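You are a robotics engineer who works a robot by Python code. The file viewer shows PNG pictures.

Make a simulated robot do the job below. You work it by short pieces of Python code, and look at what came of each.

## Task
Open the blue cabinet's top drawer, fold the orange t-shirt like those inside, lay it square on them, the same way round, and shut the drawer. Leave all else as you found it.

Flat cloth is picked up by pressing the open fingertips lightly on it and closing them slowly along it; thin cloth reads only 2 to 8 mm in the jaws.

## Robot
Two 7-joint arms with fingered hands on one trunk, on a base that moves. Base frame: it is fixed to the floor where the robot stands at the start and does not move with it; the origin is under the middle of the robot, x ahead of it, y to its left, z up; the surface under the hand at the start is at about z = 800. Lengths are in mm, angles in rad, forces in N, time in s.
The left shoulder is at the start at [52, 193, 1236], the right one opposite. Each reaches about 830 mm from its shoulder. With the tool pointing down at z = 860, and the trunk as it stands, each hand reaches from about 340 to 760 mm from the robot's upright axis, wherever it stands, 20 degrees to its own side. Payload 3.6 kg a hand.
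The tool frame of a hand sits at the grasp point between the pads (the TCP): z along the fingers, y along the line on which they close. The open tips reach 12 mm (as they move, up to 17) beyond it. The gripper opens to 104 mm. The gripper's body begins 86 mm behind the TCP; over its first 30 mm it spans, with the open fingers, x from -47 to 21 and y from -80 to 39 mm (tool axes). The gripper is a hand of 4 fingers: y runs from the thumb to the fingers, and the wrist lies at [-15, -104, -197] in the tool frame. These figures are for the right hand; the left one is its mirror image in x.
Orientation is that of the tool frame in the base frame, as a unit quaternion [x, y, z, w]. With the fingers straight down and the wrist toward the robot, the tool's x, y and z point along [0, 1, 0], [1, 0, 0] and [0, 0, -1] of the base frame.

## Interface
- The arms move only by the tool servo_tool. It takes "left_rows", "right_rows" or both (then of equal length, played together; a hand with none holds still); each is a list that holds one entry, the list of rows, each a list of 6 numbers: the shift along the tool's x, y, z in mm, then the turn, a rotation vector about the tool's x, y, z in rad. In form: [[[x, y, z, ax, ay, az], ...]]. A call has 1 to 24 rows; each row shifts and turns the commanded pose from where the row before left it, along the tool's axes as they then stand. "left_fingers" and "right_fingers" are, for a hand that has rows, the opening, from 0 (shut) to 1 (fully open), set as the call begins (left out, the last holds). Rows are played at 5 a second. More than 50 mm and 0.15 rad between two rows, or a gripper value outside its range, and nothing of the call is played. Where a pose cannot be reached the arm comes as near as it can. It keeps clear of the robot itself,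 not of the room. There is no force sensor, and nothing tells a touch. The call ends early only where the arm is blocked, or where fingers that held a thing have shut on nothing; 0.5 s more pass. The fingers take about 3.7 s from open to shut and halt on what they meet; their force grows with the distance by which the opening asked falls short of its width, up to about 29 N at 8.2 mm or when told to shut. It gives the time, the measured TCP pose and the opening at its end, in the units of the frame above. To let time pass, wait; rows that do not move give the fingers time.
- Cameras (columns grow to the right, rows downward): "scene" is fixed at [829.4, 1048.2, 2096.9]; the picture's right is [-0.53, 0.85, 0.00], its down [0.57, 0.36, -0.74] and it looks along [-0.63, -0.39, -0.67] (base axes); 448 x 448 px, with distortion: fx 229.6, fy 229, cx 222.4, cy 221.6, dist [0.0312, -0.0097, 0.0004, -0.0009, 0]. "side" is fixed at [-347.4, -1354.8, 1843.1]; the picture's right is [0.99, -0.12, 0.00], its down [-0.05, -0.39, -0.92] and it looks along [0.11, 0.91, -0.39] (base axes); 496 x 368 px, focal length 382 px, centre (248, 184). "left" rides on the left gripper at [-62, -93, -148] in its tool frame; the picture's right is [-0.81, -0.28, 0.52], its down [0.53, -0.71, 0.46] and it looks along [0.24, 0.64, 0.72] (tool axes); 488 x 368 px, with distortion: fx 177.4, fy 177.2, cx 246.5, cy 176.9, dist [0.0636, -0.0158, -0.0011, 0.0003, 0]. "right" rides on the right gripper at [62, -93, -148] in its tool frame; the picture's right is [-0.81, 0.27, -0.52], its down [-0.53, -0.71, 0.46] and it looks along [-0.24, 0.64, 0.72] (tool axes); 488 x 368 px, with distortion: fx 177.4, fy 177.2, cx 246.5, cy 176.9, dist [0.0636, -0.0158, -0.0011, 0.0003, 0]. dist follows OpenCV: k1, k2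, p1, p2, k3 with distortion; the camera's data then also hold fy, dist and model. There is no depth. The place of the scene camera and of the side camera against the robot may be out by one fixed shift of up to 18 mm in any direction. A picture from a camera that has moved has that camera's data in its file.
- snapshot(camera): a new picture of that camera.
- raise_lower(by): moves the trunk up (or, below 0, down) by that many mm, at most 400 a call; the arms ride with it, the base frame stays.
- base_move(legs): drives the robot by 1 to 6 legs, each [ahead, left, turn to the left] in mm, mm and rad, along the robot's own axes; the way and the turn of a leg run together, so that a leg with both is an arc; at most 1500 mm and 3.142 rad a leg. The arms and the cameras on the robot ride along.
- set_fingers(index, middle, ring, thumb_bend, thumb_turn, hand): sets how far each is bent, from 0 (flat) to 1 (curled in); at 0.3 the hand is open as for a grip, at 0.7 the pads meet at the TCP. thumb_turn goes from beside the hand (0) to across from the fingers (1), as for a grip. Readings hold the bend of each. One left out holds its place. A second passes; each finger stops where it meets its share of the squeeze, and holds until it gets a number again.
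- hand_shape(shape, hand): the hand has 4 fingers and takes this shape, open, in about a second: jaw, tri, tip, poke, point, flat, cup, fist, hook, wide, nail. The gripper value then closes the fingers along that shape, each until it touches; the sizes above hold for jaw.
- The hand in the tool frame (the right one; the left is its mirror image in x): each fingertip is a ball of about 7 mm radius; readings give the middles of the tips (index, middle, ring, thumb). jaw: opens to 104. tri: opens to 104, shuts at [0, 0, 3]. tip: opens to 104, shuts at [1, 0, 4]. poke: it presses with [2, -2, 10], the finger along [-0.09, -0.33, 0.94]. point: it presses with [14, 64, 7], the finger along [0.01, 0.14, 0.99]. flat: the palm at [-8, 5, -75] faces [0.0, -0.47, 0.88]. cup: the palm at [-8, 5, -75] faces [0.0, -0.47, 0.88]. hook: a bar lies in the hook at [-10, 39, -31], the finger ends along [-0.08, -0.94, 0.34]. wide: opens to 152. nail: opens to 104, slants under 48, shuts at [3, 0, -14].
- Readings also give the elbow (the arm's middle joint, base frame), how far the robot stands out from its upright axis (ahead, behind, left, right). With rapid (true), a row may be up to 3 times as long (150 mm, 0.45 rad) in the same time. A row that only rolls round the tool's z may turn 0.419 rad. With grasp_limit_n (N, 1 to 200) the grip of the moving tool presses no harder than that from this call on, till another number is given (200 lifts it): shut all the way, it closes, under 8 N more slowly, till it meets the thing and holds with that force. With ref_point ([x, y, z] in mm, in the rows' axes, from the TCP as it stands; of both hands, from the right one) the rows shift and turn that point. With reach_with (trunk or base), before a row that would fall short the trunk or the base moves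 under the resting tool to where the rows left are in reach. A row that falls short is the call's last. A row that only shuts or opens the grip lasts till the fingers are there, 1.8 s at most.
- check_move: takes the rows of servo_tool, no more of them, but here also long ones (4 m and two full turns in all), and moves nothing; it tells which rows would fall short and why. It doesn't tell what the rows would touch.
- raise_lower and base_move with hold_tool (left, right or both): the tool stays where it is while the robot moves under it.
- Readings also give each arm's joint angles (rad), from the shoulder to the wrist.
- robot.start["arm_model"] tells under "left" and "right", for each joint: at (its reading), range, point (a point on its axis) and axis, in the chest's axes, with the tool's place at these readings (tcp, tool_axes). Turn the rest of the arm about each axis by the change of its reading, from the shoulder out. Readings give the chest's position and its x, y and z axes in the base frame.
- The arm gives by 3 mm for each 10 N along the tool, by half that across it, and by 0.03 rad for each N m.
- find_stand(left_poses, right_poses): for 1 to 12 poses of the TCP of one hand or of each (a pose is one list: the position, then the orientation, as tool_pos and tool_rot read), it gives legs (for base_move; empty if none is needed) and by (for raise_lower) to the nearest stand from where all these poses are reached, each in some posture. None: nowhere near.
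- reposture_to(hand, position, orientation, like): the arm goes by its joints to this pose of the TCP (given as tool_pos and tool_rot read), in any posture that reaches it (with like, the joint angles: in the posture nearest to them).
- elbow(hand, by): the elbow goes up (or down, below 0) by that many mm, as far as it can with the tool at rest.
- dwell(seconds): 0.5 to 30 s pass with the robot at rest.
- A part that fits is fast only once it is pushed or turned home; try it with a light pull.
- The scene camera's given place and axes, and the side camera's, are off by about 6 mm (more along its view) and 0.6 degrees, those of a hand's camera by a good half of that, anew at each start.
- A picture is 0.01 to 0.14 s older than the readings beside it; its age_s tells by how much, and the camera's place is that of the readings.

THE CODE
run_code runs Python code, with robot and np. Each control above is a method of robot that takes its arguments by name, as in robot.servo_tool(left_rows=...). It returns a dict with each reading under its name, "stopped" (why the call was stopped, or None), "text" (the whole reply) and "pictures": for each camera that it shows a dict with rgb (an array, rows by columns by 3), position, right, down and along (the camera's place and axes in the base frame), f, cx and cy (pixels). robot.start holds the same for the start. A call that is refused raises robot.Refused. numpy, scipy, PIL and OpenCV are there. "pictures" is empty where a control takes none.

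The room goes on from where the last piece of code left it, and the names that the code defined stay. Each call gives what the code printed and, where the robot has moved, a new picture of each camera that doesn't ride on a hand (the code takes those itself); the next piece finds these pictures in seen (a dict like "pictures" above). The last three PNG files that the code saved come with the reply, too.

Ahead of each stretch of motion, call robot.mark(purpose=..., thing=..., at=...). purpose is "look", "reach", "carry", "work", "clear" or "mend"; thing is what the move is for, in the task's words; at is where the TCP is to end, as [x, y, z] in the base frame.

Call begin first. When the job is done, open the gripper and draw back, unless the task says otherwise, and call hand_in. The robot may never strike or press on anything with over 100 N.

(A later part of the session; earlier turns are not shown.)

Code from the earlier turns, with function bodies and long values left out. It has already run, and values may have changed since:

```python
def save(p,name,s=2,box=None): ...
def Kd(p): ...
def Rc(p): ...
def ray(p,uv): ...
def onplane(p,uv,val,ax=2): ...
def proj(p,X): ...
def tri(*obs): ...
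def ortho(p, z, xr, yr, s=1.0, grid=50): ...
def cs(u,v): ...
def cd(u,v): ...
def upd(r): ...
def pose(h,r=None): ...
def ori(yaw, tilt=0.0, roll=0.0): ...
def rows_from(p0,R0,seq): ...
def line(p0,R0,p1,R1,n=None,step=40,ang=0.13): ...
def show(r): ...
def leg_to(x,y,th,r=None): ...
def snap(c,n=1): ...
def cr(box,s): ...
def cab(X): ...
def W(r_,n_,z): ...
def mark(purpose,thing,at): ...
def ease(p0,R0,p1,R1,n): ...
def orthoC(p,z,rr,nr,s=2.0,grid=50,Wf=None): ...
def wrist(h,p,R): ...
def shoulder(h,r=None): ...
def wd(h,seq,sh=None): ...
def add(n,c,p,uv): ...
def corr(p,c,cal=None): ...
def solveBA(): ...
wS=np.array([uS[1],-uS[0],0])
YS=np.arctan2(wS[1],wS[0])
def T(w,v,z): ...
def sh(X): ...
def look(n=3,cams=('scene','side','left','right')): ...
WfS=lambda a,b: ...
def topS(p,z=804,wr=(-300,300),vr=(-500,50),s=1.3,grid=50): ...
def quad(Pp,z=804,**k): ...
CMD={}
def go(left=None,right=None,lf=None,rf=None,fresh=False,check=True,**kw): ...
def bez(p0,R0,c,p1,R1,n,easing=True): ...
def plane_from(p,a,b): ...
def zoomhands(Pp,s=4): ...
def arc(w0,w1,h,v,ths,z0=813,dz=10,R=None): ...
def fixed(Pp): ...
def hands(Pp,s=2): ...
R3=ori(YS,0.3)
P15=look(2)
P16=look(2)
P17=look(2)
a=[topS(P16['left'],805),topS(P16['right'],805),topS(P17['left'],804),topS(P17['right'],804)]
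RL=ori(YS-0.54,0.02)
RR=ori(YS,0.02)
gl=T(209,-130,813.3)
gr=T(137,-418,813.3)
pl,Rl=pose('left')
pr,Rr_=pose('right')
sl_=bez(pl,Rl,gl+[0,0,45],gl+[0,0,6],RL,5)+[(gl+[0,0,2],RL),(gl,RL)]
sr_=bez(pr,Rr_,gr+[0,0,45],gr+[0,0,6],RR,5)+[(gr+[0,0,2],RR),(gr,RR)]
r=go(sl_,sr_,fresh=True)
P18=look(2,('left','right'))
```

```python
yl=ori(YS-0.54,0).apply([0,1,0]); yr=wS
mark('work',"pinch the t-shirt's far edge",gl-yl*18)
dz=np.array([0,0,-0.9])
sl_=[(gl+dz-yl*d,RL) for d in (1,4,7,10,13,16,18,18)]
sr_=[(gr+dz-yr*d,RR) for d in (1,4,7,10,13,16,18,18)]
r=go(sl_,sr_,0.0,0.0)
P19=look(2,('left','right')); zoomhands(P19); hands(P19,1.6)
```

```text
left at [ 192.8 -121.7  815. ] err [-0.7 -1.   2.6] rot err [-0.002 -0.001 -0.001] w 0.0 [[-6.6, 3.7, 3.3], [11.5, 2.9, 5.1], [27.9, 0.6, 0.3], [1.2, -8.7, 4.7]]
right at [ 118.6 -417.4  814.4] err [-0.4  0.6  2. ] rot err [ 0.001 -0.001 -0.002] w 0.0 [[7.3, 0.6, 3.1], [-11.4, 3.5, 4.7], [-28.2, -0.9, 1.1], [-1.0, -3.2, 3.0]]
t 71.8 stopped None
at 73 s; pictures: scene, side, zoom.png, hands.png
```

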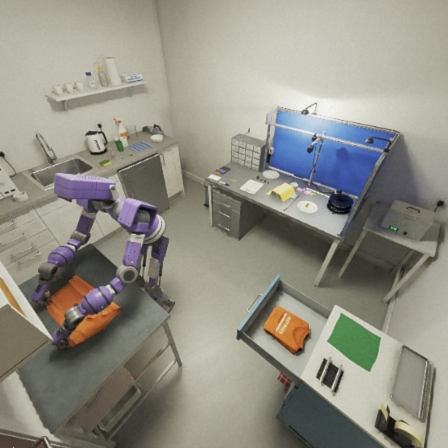

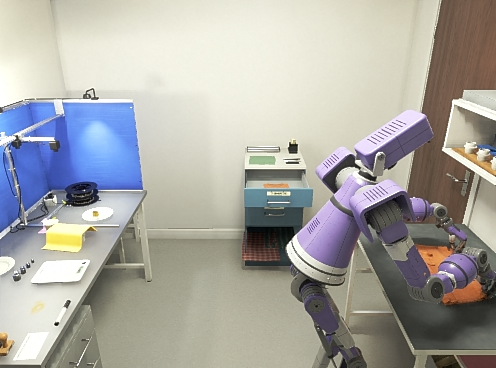

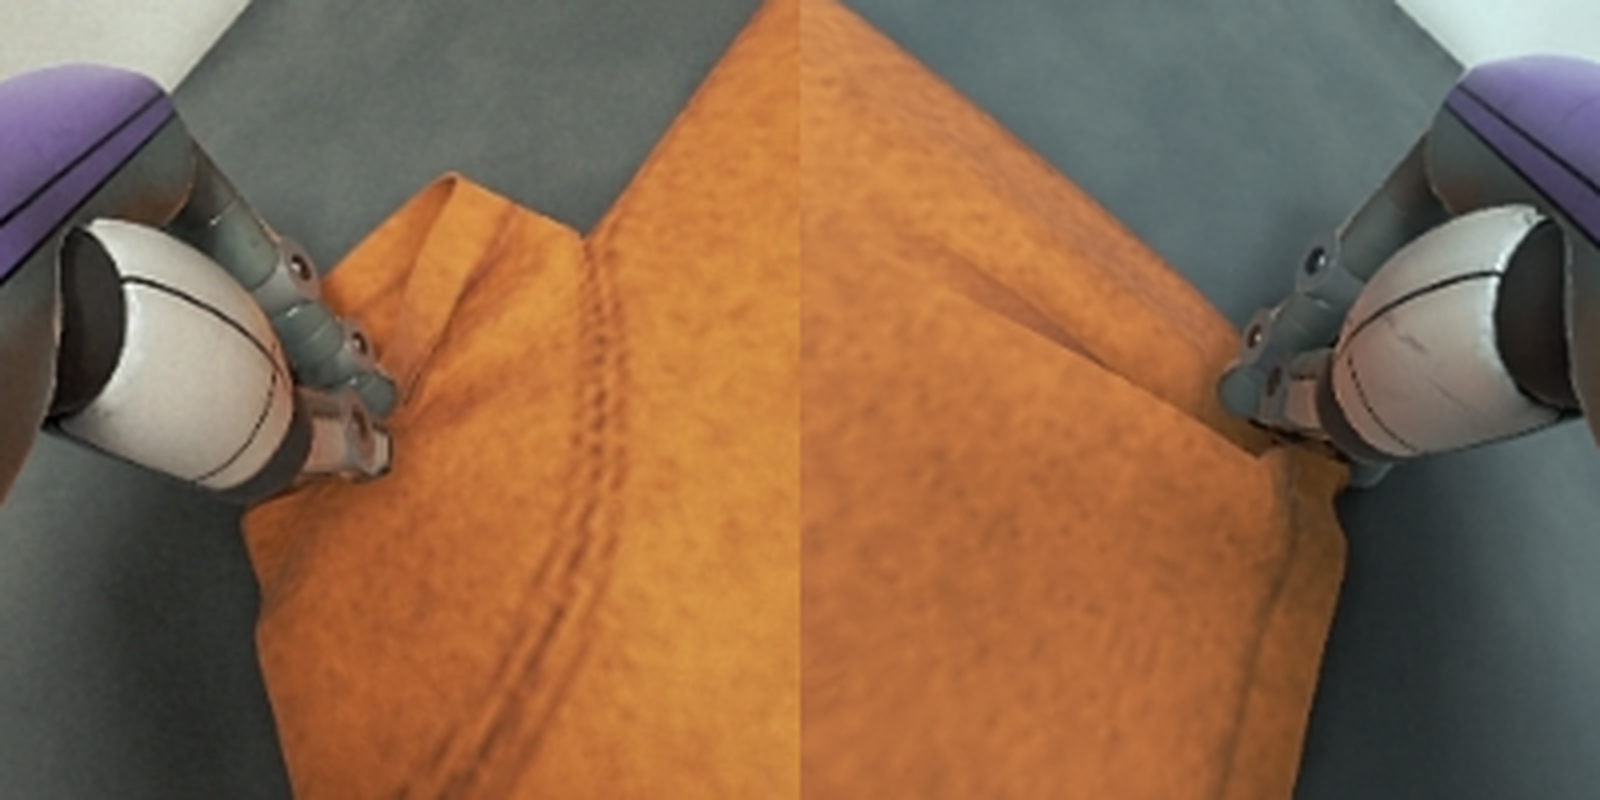

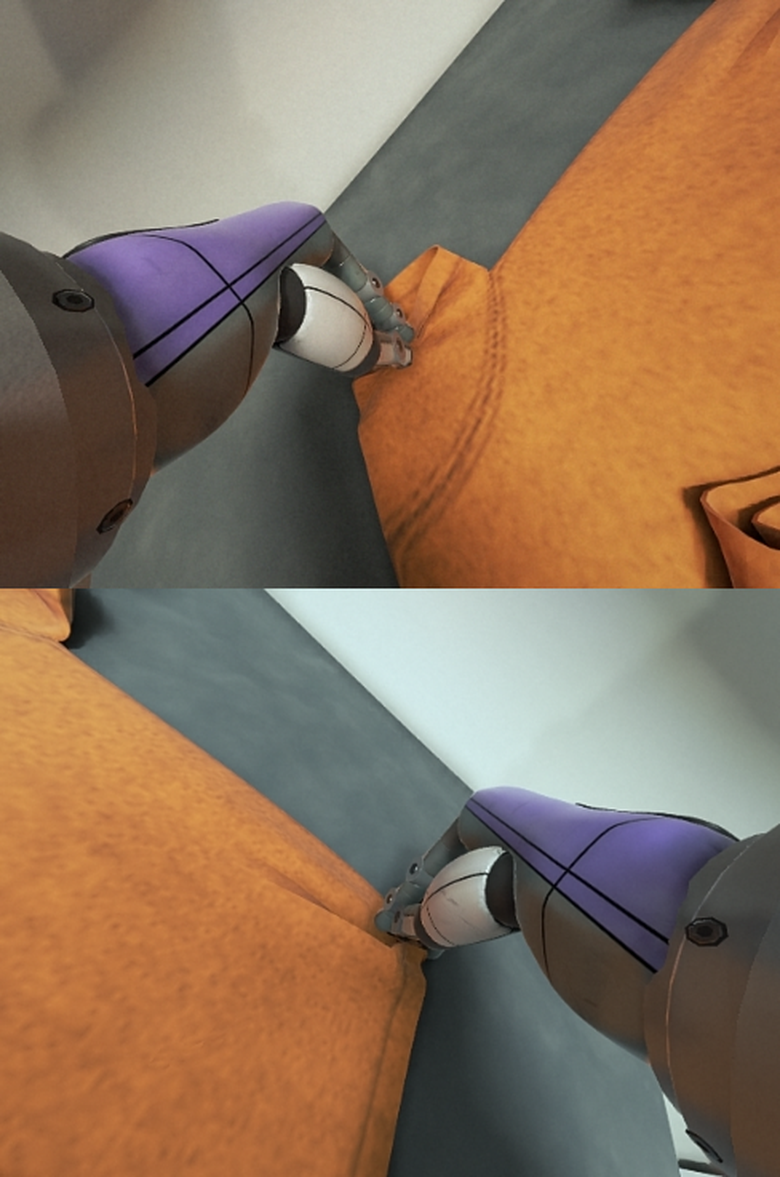

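```python
mark('work',"fold the t-shirt's far side in",T(5,-121,833))
sl_=[(T(193,-121,821),ori(YS-0.53,0.03)),(T(189,-121,836),ori(YS-0.5,0.06)),(T(181,-121,853),ori(YS-0.44,0.12))]
sr_=[(T(119,-418,818),ori(YS,0.03)),(T(118,-418,828),ori(YS,0.06)),(T(115,-418,839),ori(YS,0.12))]
r=go(sl_,sr_)
P20=look(2); zoomhands(P20); hands(P20,1.6); fixed(P20)
```

```text
left at [ 180.1 -120.4  853.9] err [-0.9  0.6  0.9] rot err [-0.001 -0.001 -0.001] w 0.0 [[-7.2, 0.4, 3.0], [10.2, 1.2, 2.7], [28.1, 3.5, -0.6], [2.3, 2.9, 0.4]]
right at [ 115.2 -417.8  839.8] err [0.2 0.2 0.8] rot err [ 0.001 -0.002 -0.   ] w 0.0 [[7.4, 3.8, 3.7], [-11.0, 4.2, 4.6], [-27.6, 1.7, 0.7], [-1.6, 0.4, 2.2]]
t 74.6 stopped None
at 75 s; pictures: scene, side, zoom.png, hands.png, fix.png
```

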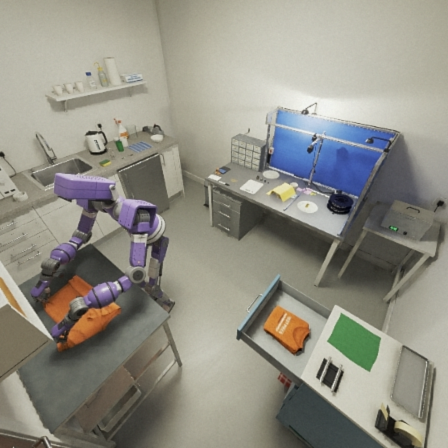

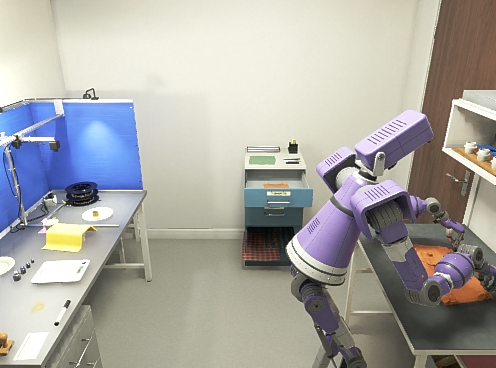

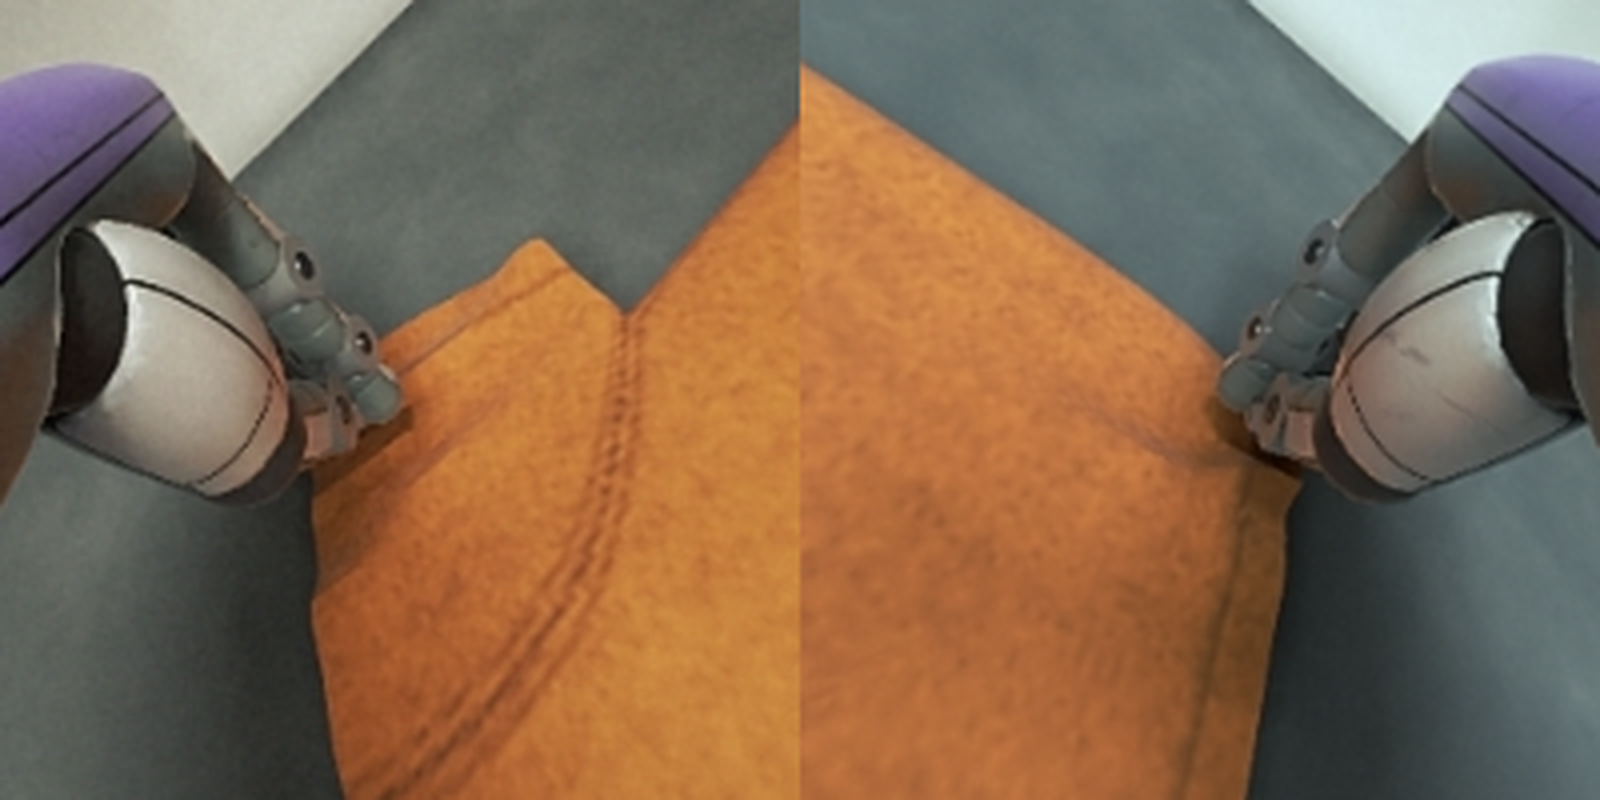

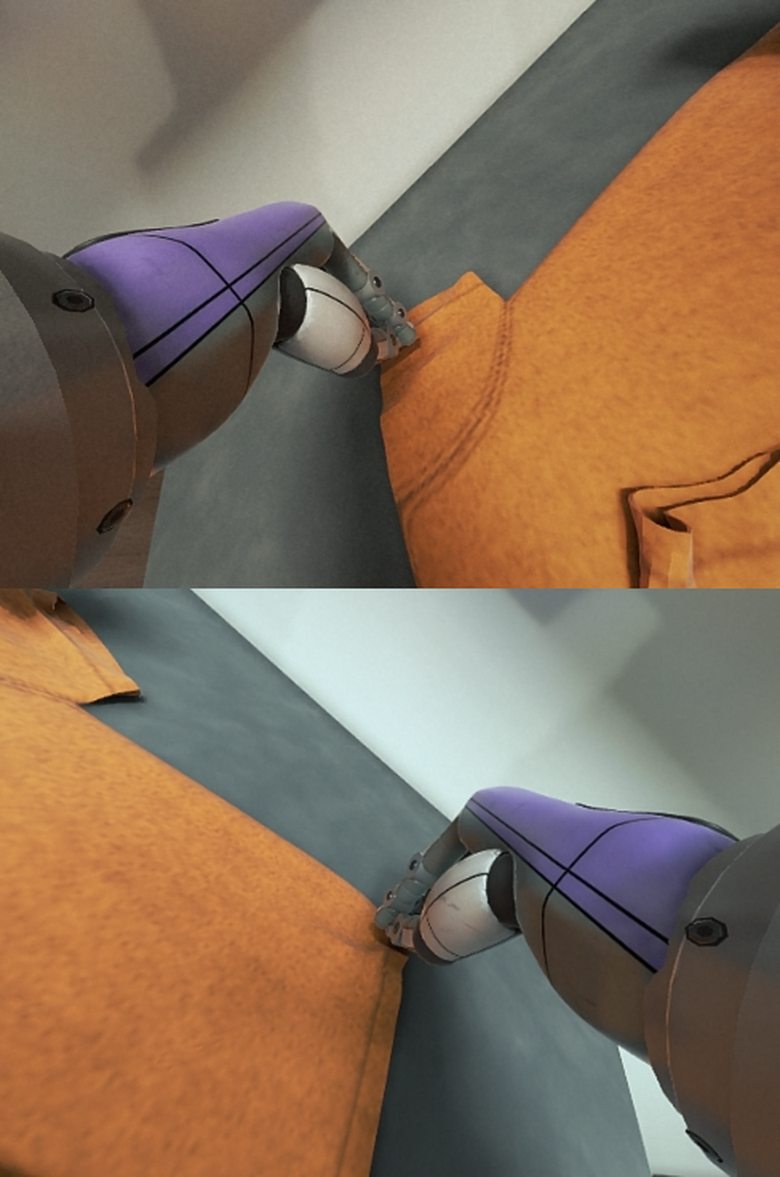

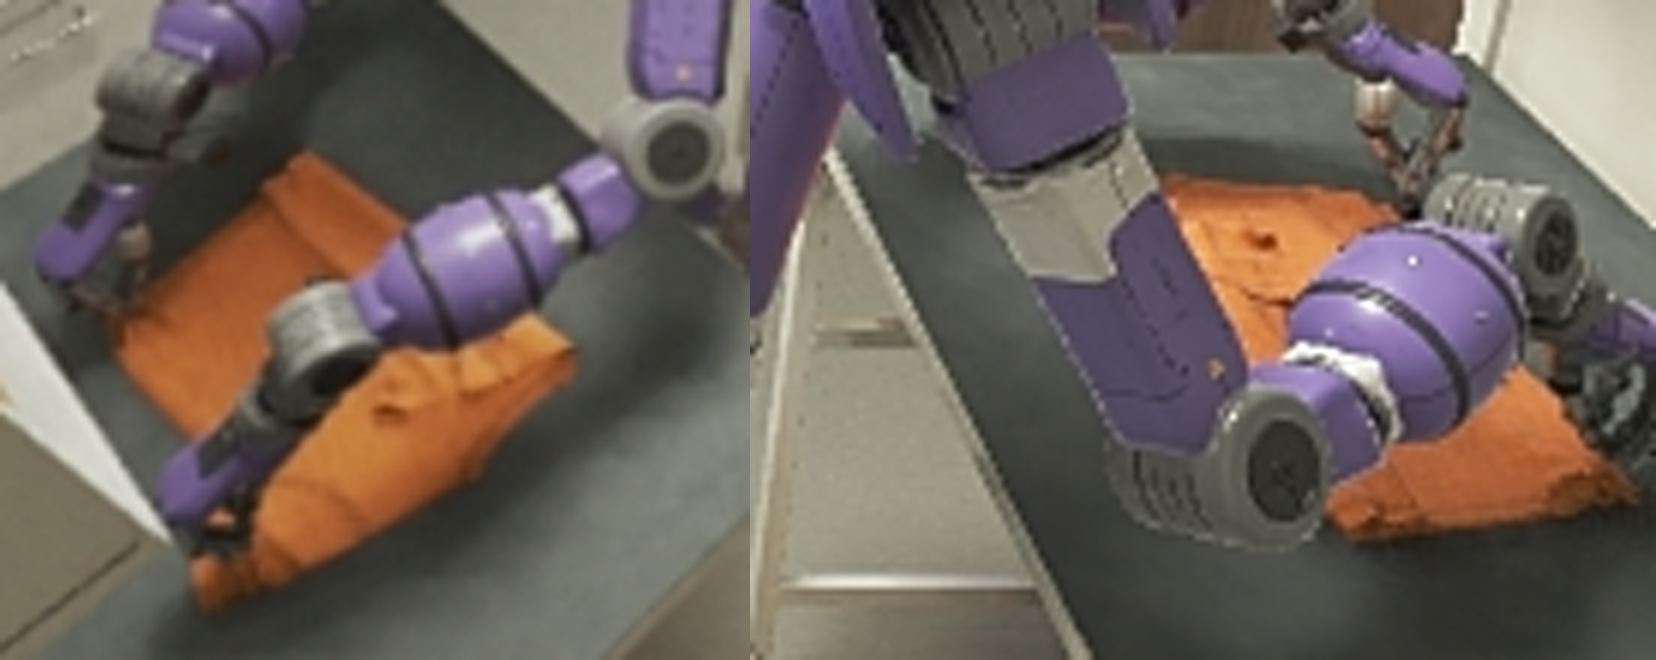

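```python
save(quad(P20,805,wr=(-100,300),vr=(-480,20),s=1.6),'o.png',1)
```

```text
at 75 s; pictures: o.png
```

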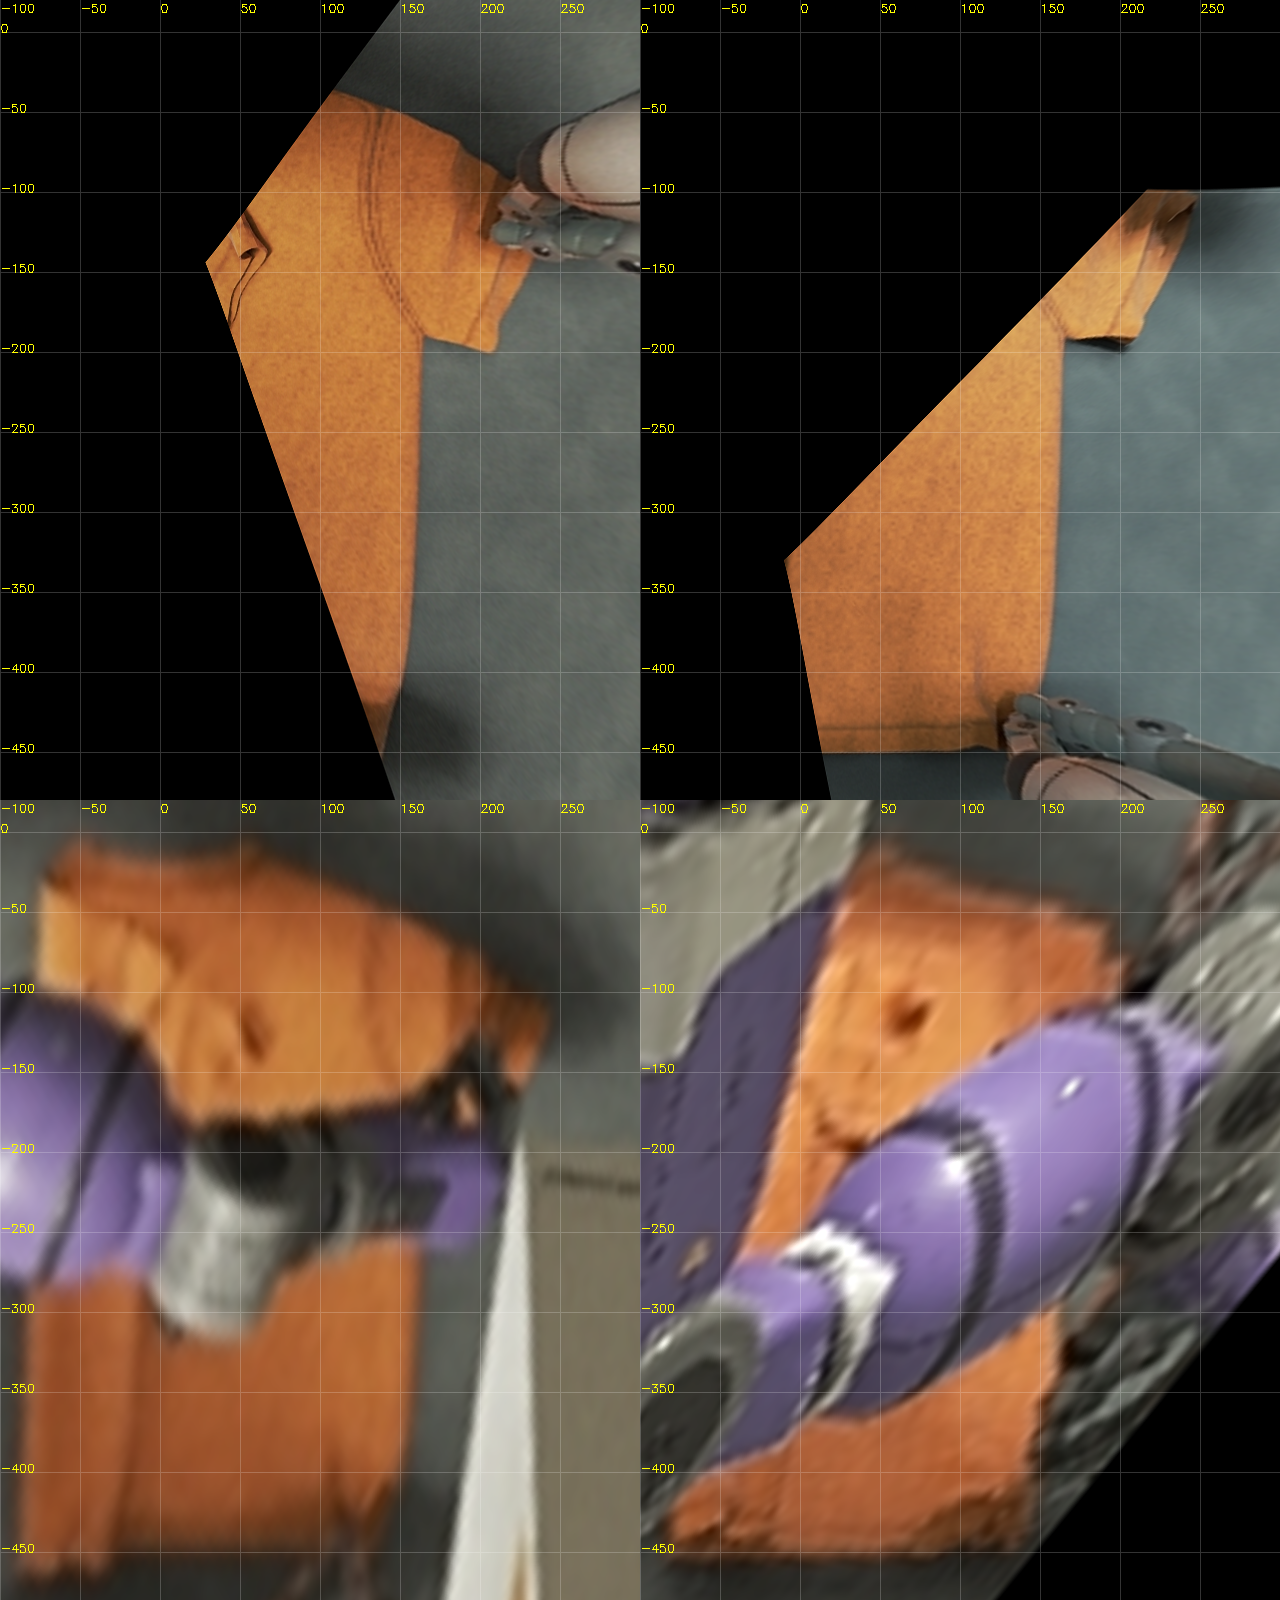

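```python
RL=ori(YS-0.5,0.055); RR=ori(YS,0.06)
gl=T(203,-136,810.8); gr=T(130,-414,810.8)
mark('mend',"grip the t-shirt's far edge anew",gl)
pl,Rl=CMD['left']; pr,Rr_=CMD['right']
up=lambda d:np.array([0,0,d])
sl_=line(pl,Rl,gl+up(34),RL,7)+[(gl+up(d),RL) for d in (22,11,4,0)]
sr_=line(pr,Rr_,gr+up(26),RR,7)+[(gr+up(d),RR) for d in (19,11,4,0)]
r=go(sl_,sr_,0.47,0.36)
P21=look(2,('left','right')); zoomhands(P21)
```

```text
left at [ 202.3 -136.3  814.7] err [-0.7 -0.3  3.9] rot err [0.002 0.002 0.003] w 48.5 [[-6.2, 32.0, 5.1], [11.4, 30.4, 3.1], [26.7, 32.9, -0.6], [2.5, -32.2, 3.0]]
right at [ 129.8 -413.7  814.8] err [-0.2  0.3  4. ] rot err [0.003 0.002 0.001] w 37.5 [[5.6, 26.1, 3.9], [-11.1, 26.3, 3.6], [-28.7, 26.2, -0.5], [-0.9, -27.3, 2.7]]
t 77.9 stopped None
at 78 s; pictures: scene, side, zoom.png
```

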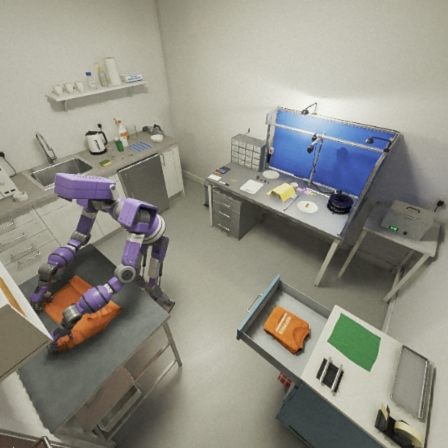

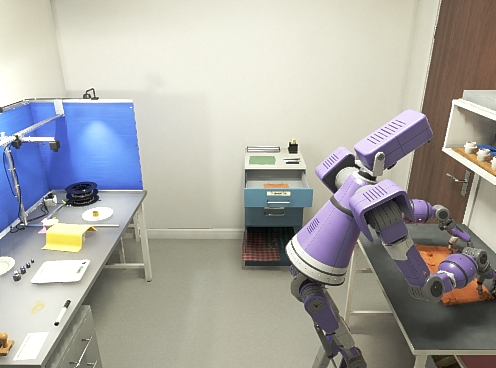

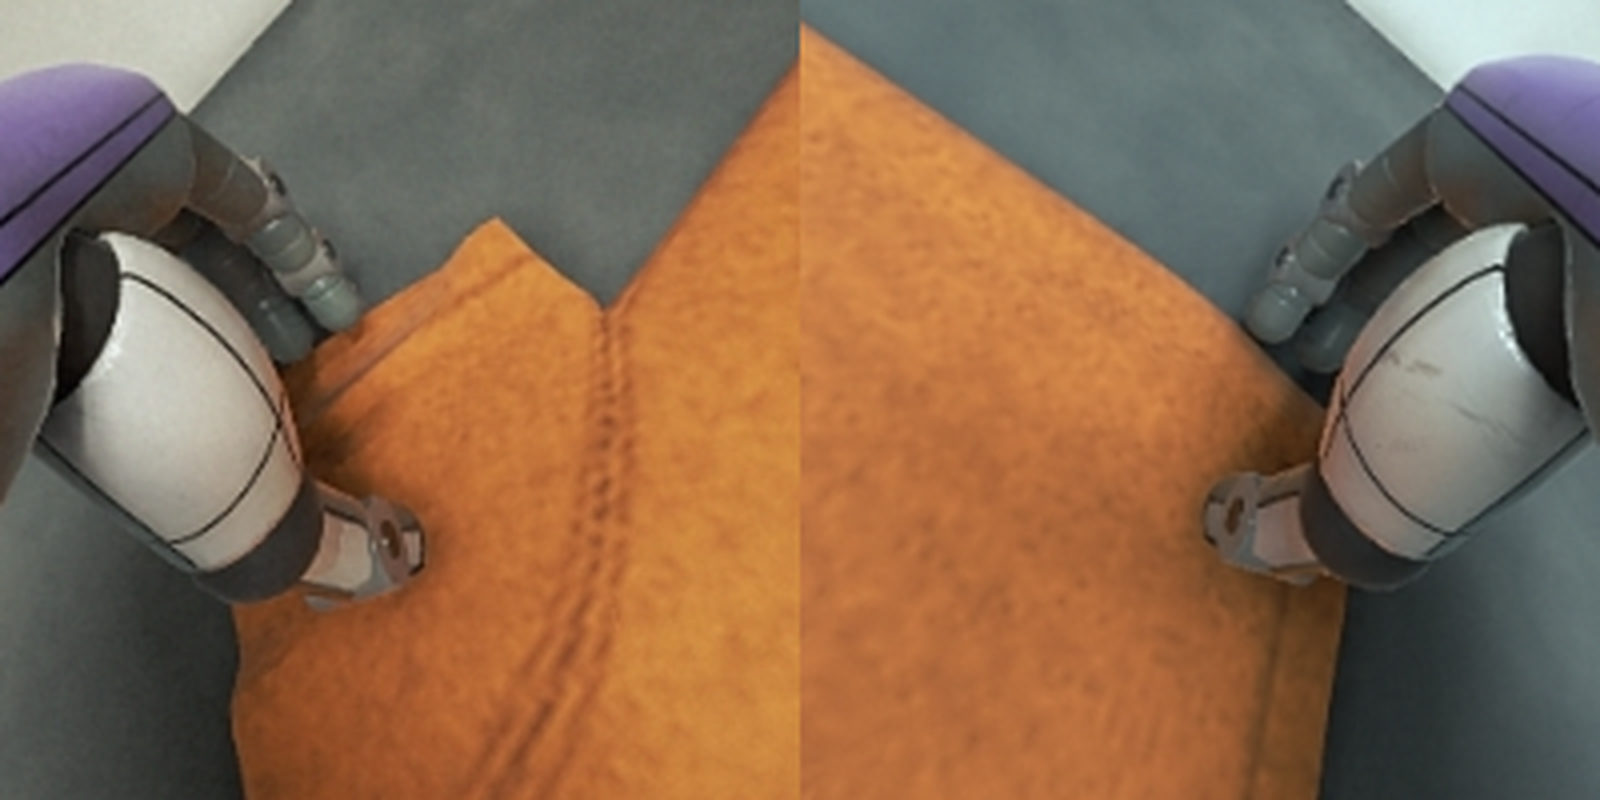

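```python
yl=ori(YS-0.5,0).apply([0,1,0])
RL=ori(YS-0.5,0.04); RR=ori(YS,0.04)
dz=up(0.3)
sl_=[(gl+dz-yl*d,RL) for d in (0.5,3,6,9,12,15,18,20,21,21)]
sr_=[(gr+dz-yr*d,RR) for d in (0.5,3,6,9,12,15,17,17,17,17)]
r=go(sl_,sr_,0.0,0.0)
P22=look(2,('left','right')); zoomhands(P22)
```

```text
left at [ 184.7 -126.8  813.7] err [ 0.1 -0.8  2.6] rot err [-0.001 -0.002  0.003] w 0.0 [[-6.3, 0.6, 3.2], [10.8, 1.2, 5.5], [27.0, 0.2, -0.6], [1.1, -10.6, 2.9]]
right at [ 114.  -413.2  814.5] err [1.  0.9 3.4] rot err [ 0.005 -0.005  0.003] w 0.0 [[6.8, 3.0, 3.7], [-10.9, 3.2, 5.3], [-27.9, 0.4, -0.4], [-1.4, -9.0, 4.0]]
t 80.4 stopped None
at 80 s; pictures: scene, side, zoom.png
```

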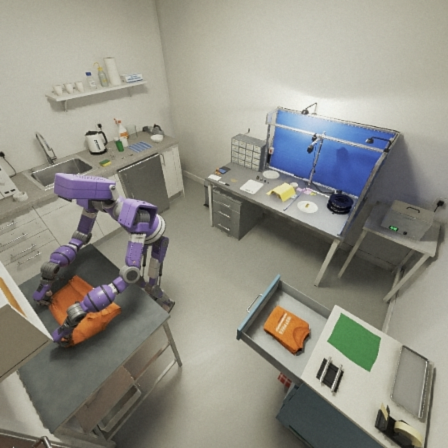

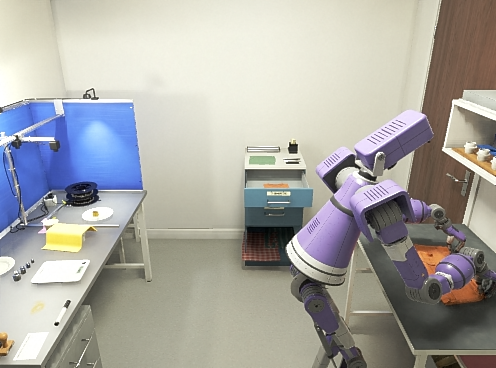

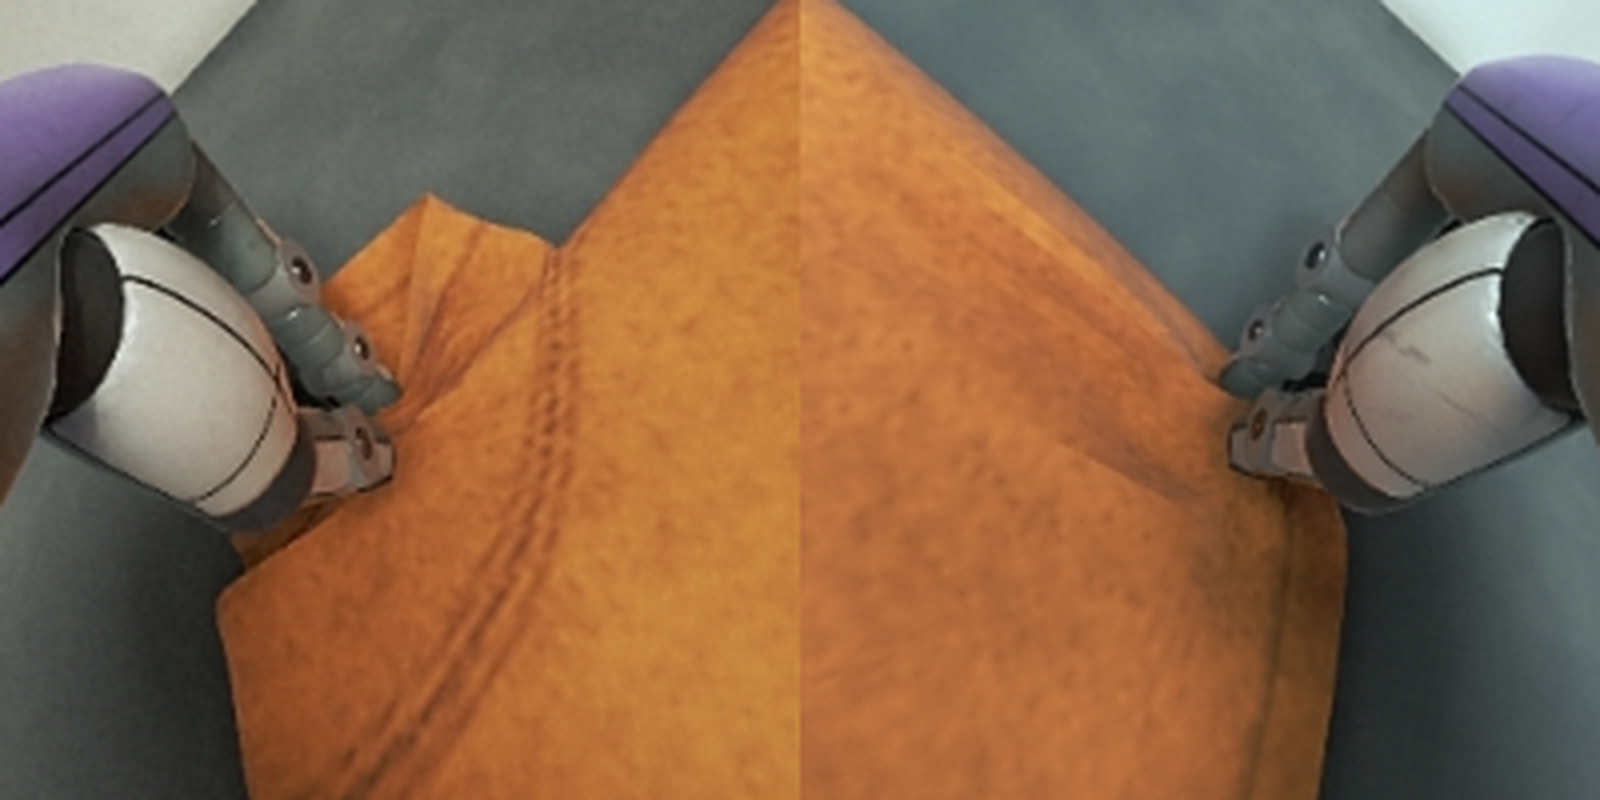

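```python
mark('work',"fold the t-shirt's far side in",T(5,-126,833))
sl_=[(T(184,-126,820),ori(YS-0.49,0.05)),(T(181,-126,835),ori(YS-0.46,0.08)),(T(173,-126,852),ori(YS-0.41,0.13))]
sr_=[(T(113,-414,818),ori(YS,0.05)),(T(112,-414,827),ori(YS,0.08)),(T(110,-414,837),ori(YS,0.13))]
r=go(sl_,sr_)
P23=look(2); zoomhands(P23); hands(P23,1.6); fixed(P23)
```

```text
left at [ 172.2 -125.4  852.3] err [-0.8  0.5  0.3] rot err [-0.005 -0.005  0.002] w 0.0 [[-6.7, 1.4, 3.8], [9.6, 1.1, 5.5], [27.0, 0.2, -0.6], [1.1, -10.6, 2.9]]
right at [ 110.3 -414.   837.1] err [0.3 0.1 0.1] rot err [-0.002 -0.     0.002] w 0.0 [[6.8, 3.0, 3.7], [-10.9, 3.2, 5.3], [-27.9, 0.4, -0.4], [-0.5, -7.7, 3.1]]
t 81.6 stopped None
at 82 s; pictures: scene, side, zoom.png, hands.png, fix.png
```

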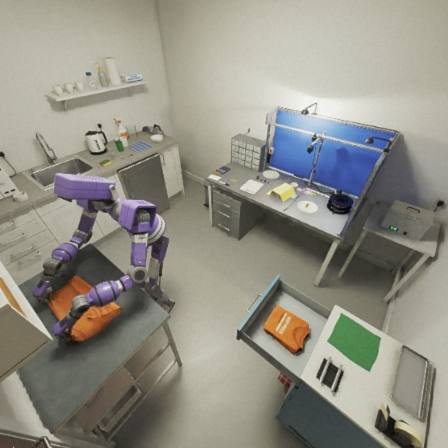

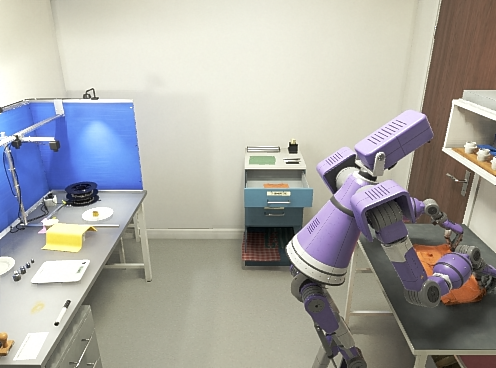

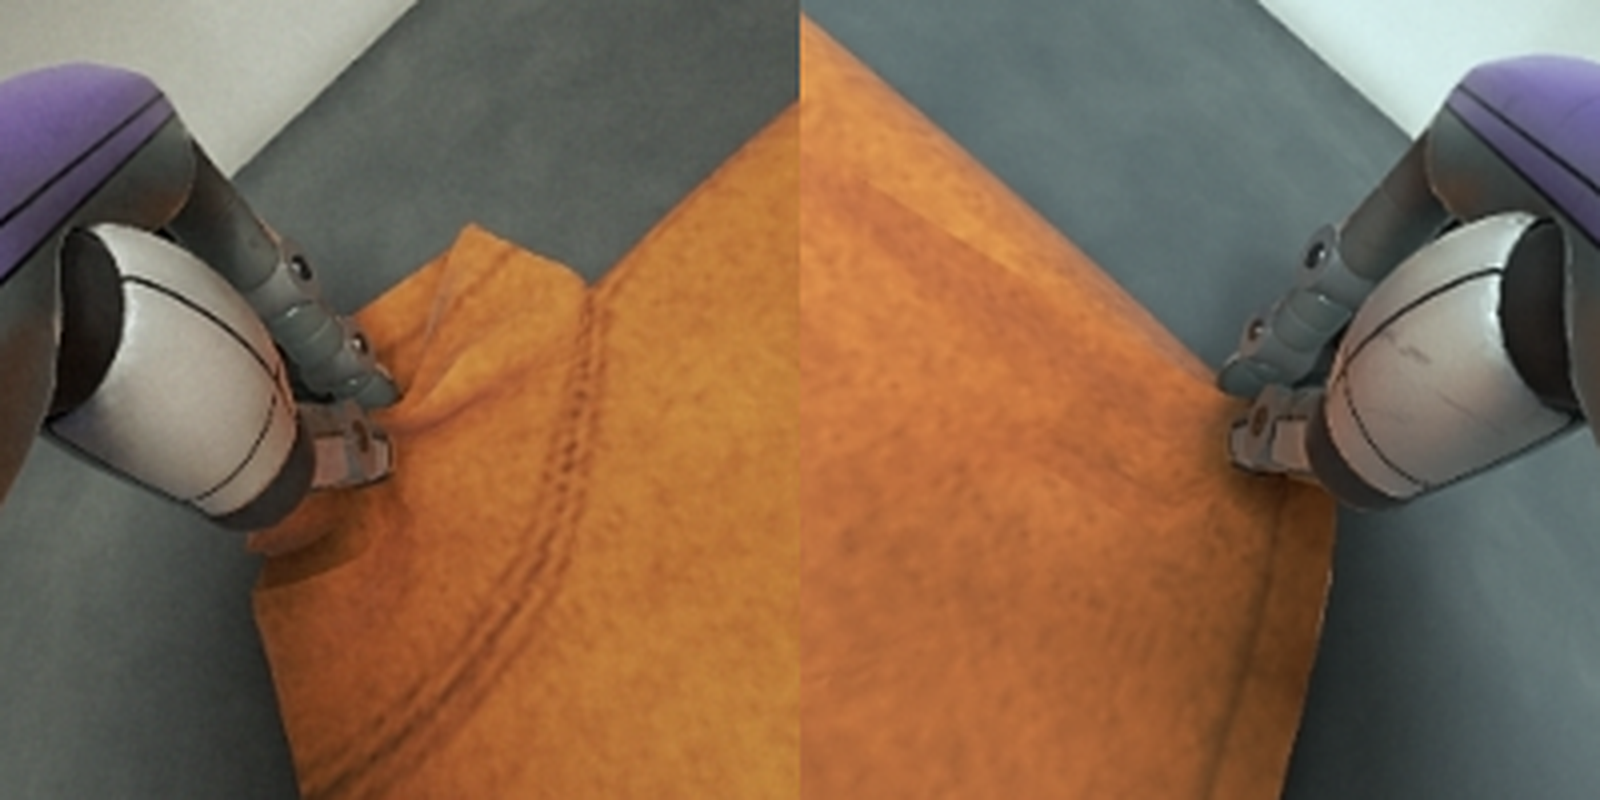

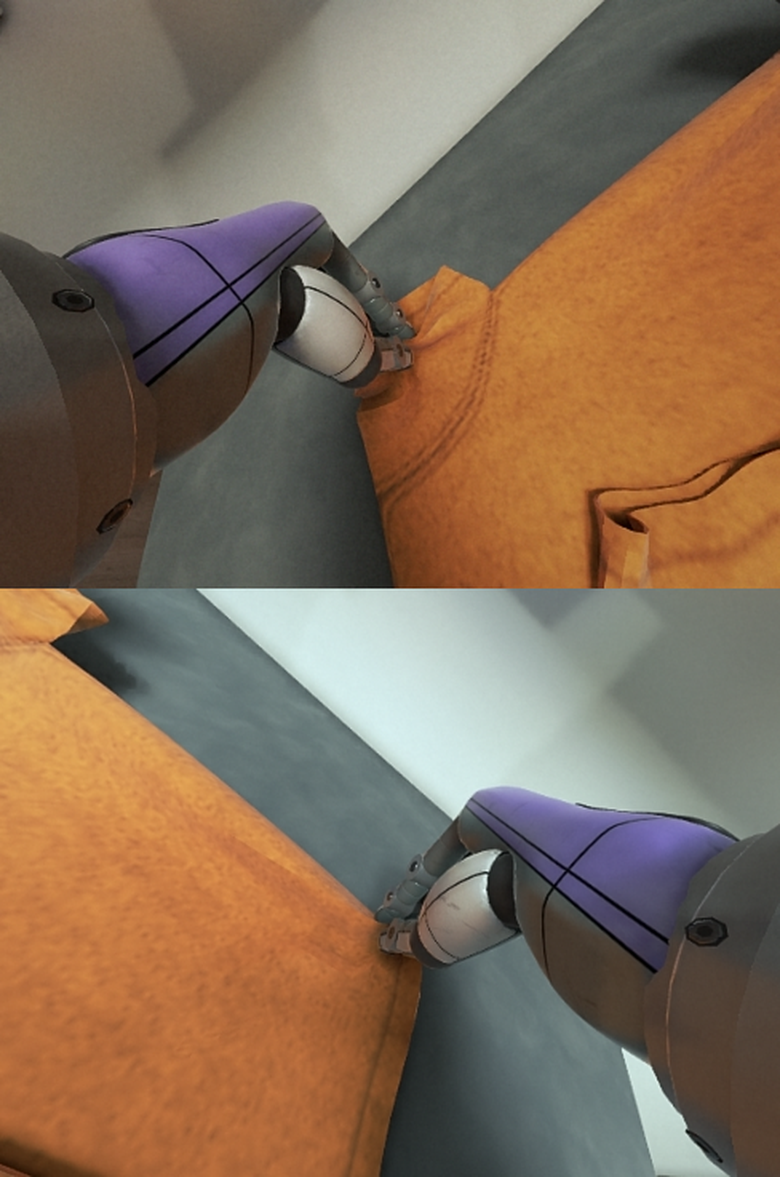

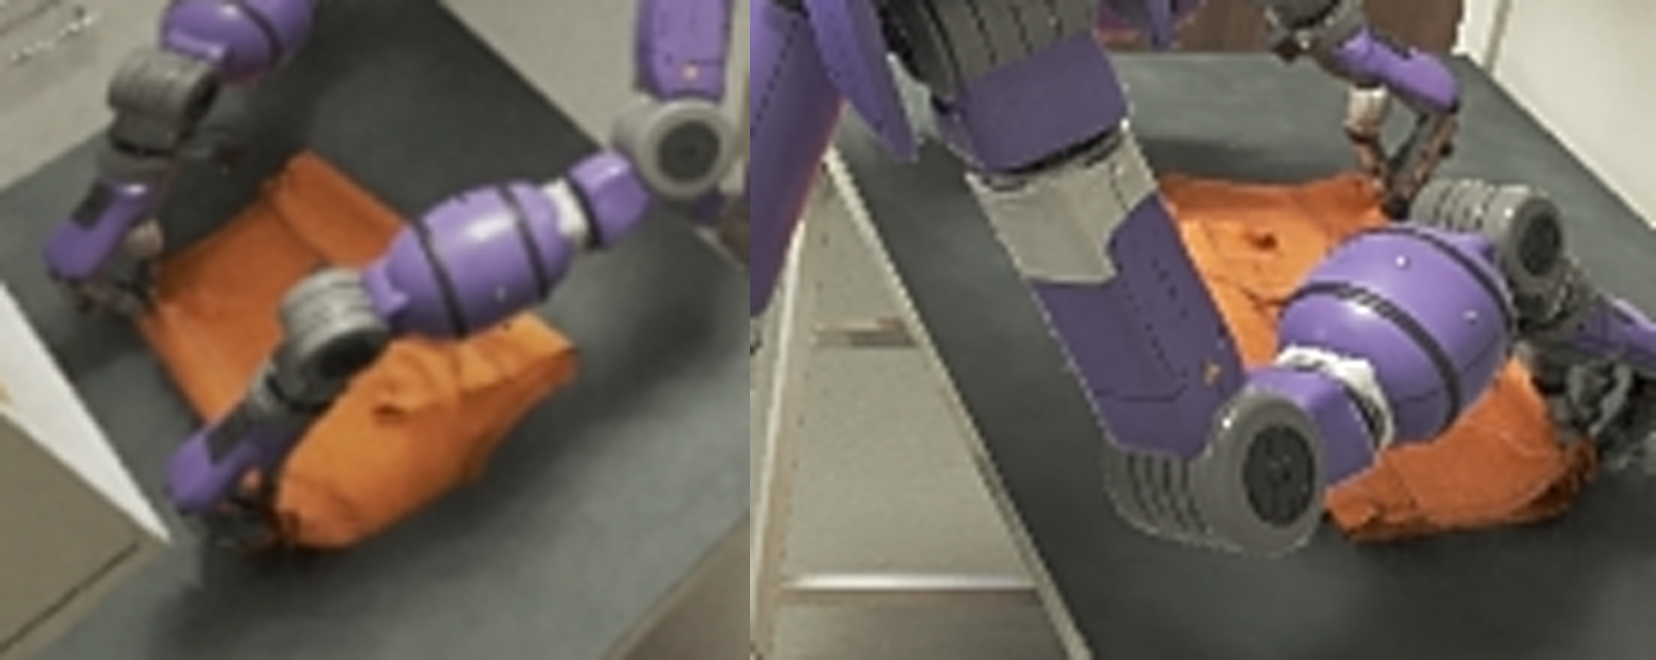

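```python
Lw=[(160,869,0.19,-0.34),(141,884,0.26,-0.26),(118,893,0.33,-0.17),(94,895,0.40,-0.08),(70,890,0.47,0.01),(48,879,0.54,0.1),(31,865,0.6,0.18),(19,851,0.66,0.25),(14,842,0.7,0.3)]
Rw=[(106,844,0.19),(101,849,0.26),(95,852,0.33),(88,853,0.40),(81,851,0.47),(74,848,0.54),(68,843,0.6),(64,838,0.66),(62,834,0.7)]
sl_=[(T(w,-126,z),ori(YS+y,t)) for w,z,t,y in Lw]
sr_=[(T(w,-414,z),ori(YS,t)) for w,z,t in Rw]
print(wd('left',sl_),wd('right',sr_))
r=go(sl_,sr_); show(r)
P24=look(2)
hands(P24); fixed(P24); save(quad(P24,808,wr=(-200,200),vr=(-480,20),s=1.6),'o.png',1)
```

```text
[478, 444, 411, 384, 365, 359, 364, 377, 390] [436, 425, 415, 407, 403, 402, 404, 410, 416]
left at [  13.1 -126.3  842.1] err [-0.9 -0.3  0.1] rot err [ 0.002  0.001 -0.001] w 0.0 [[-6.7, 1.4, 3.8], [10.7, 1.9, 4.9], [27.0, 0.2, -0.6], [1.7, -10.4, 3.1]]
right at [  62.6 -414.2  834.4] err [ 0.6 -0.1  0.4] rot err [ 0.002 -0.     0.004] w 0.0 [[6.8, 3.0, 3.7], [-10.9, 3.2, 5.3], [-27.9, 0.4, -0.4], [-0.5, -7.7, 3.1]]
t 84.2 stopped None
t 84.2 stopped None
left [675.9, 91.2, 842.1] [0.548, 0.763, 0.279, 0.199] w 0.0 elbow [209.0, 153.0, 928.0] q [0.131, 0.115, -0.398, 1.929, -1.143, -0.789, 1.203]
right [733.2, -195.2, 834.4] [0.654, 0.674, 0.247, 0.238] w 0.0 elbow [255.0, -317.0, 929.0] q [0.26, 0.222, -0.321, 1.812, -0.689, -0.443, 0.894]
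base [209.0, -63.8, 0.014] chest [240.8, -64.4, 1244.2] [-464.0, 72.0] out [540.0, 260.0, 280.0, 320.0]
at 85 s; pictures: scene, side, hands.png, fix.png, o.png
```

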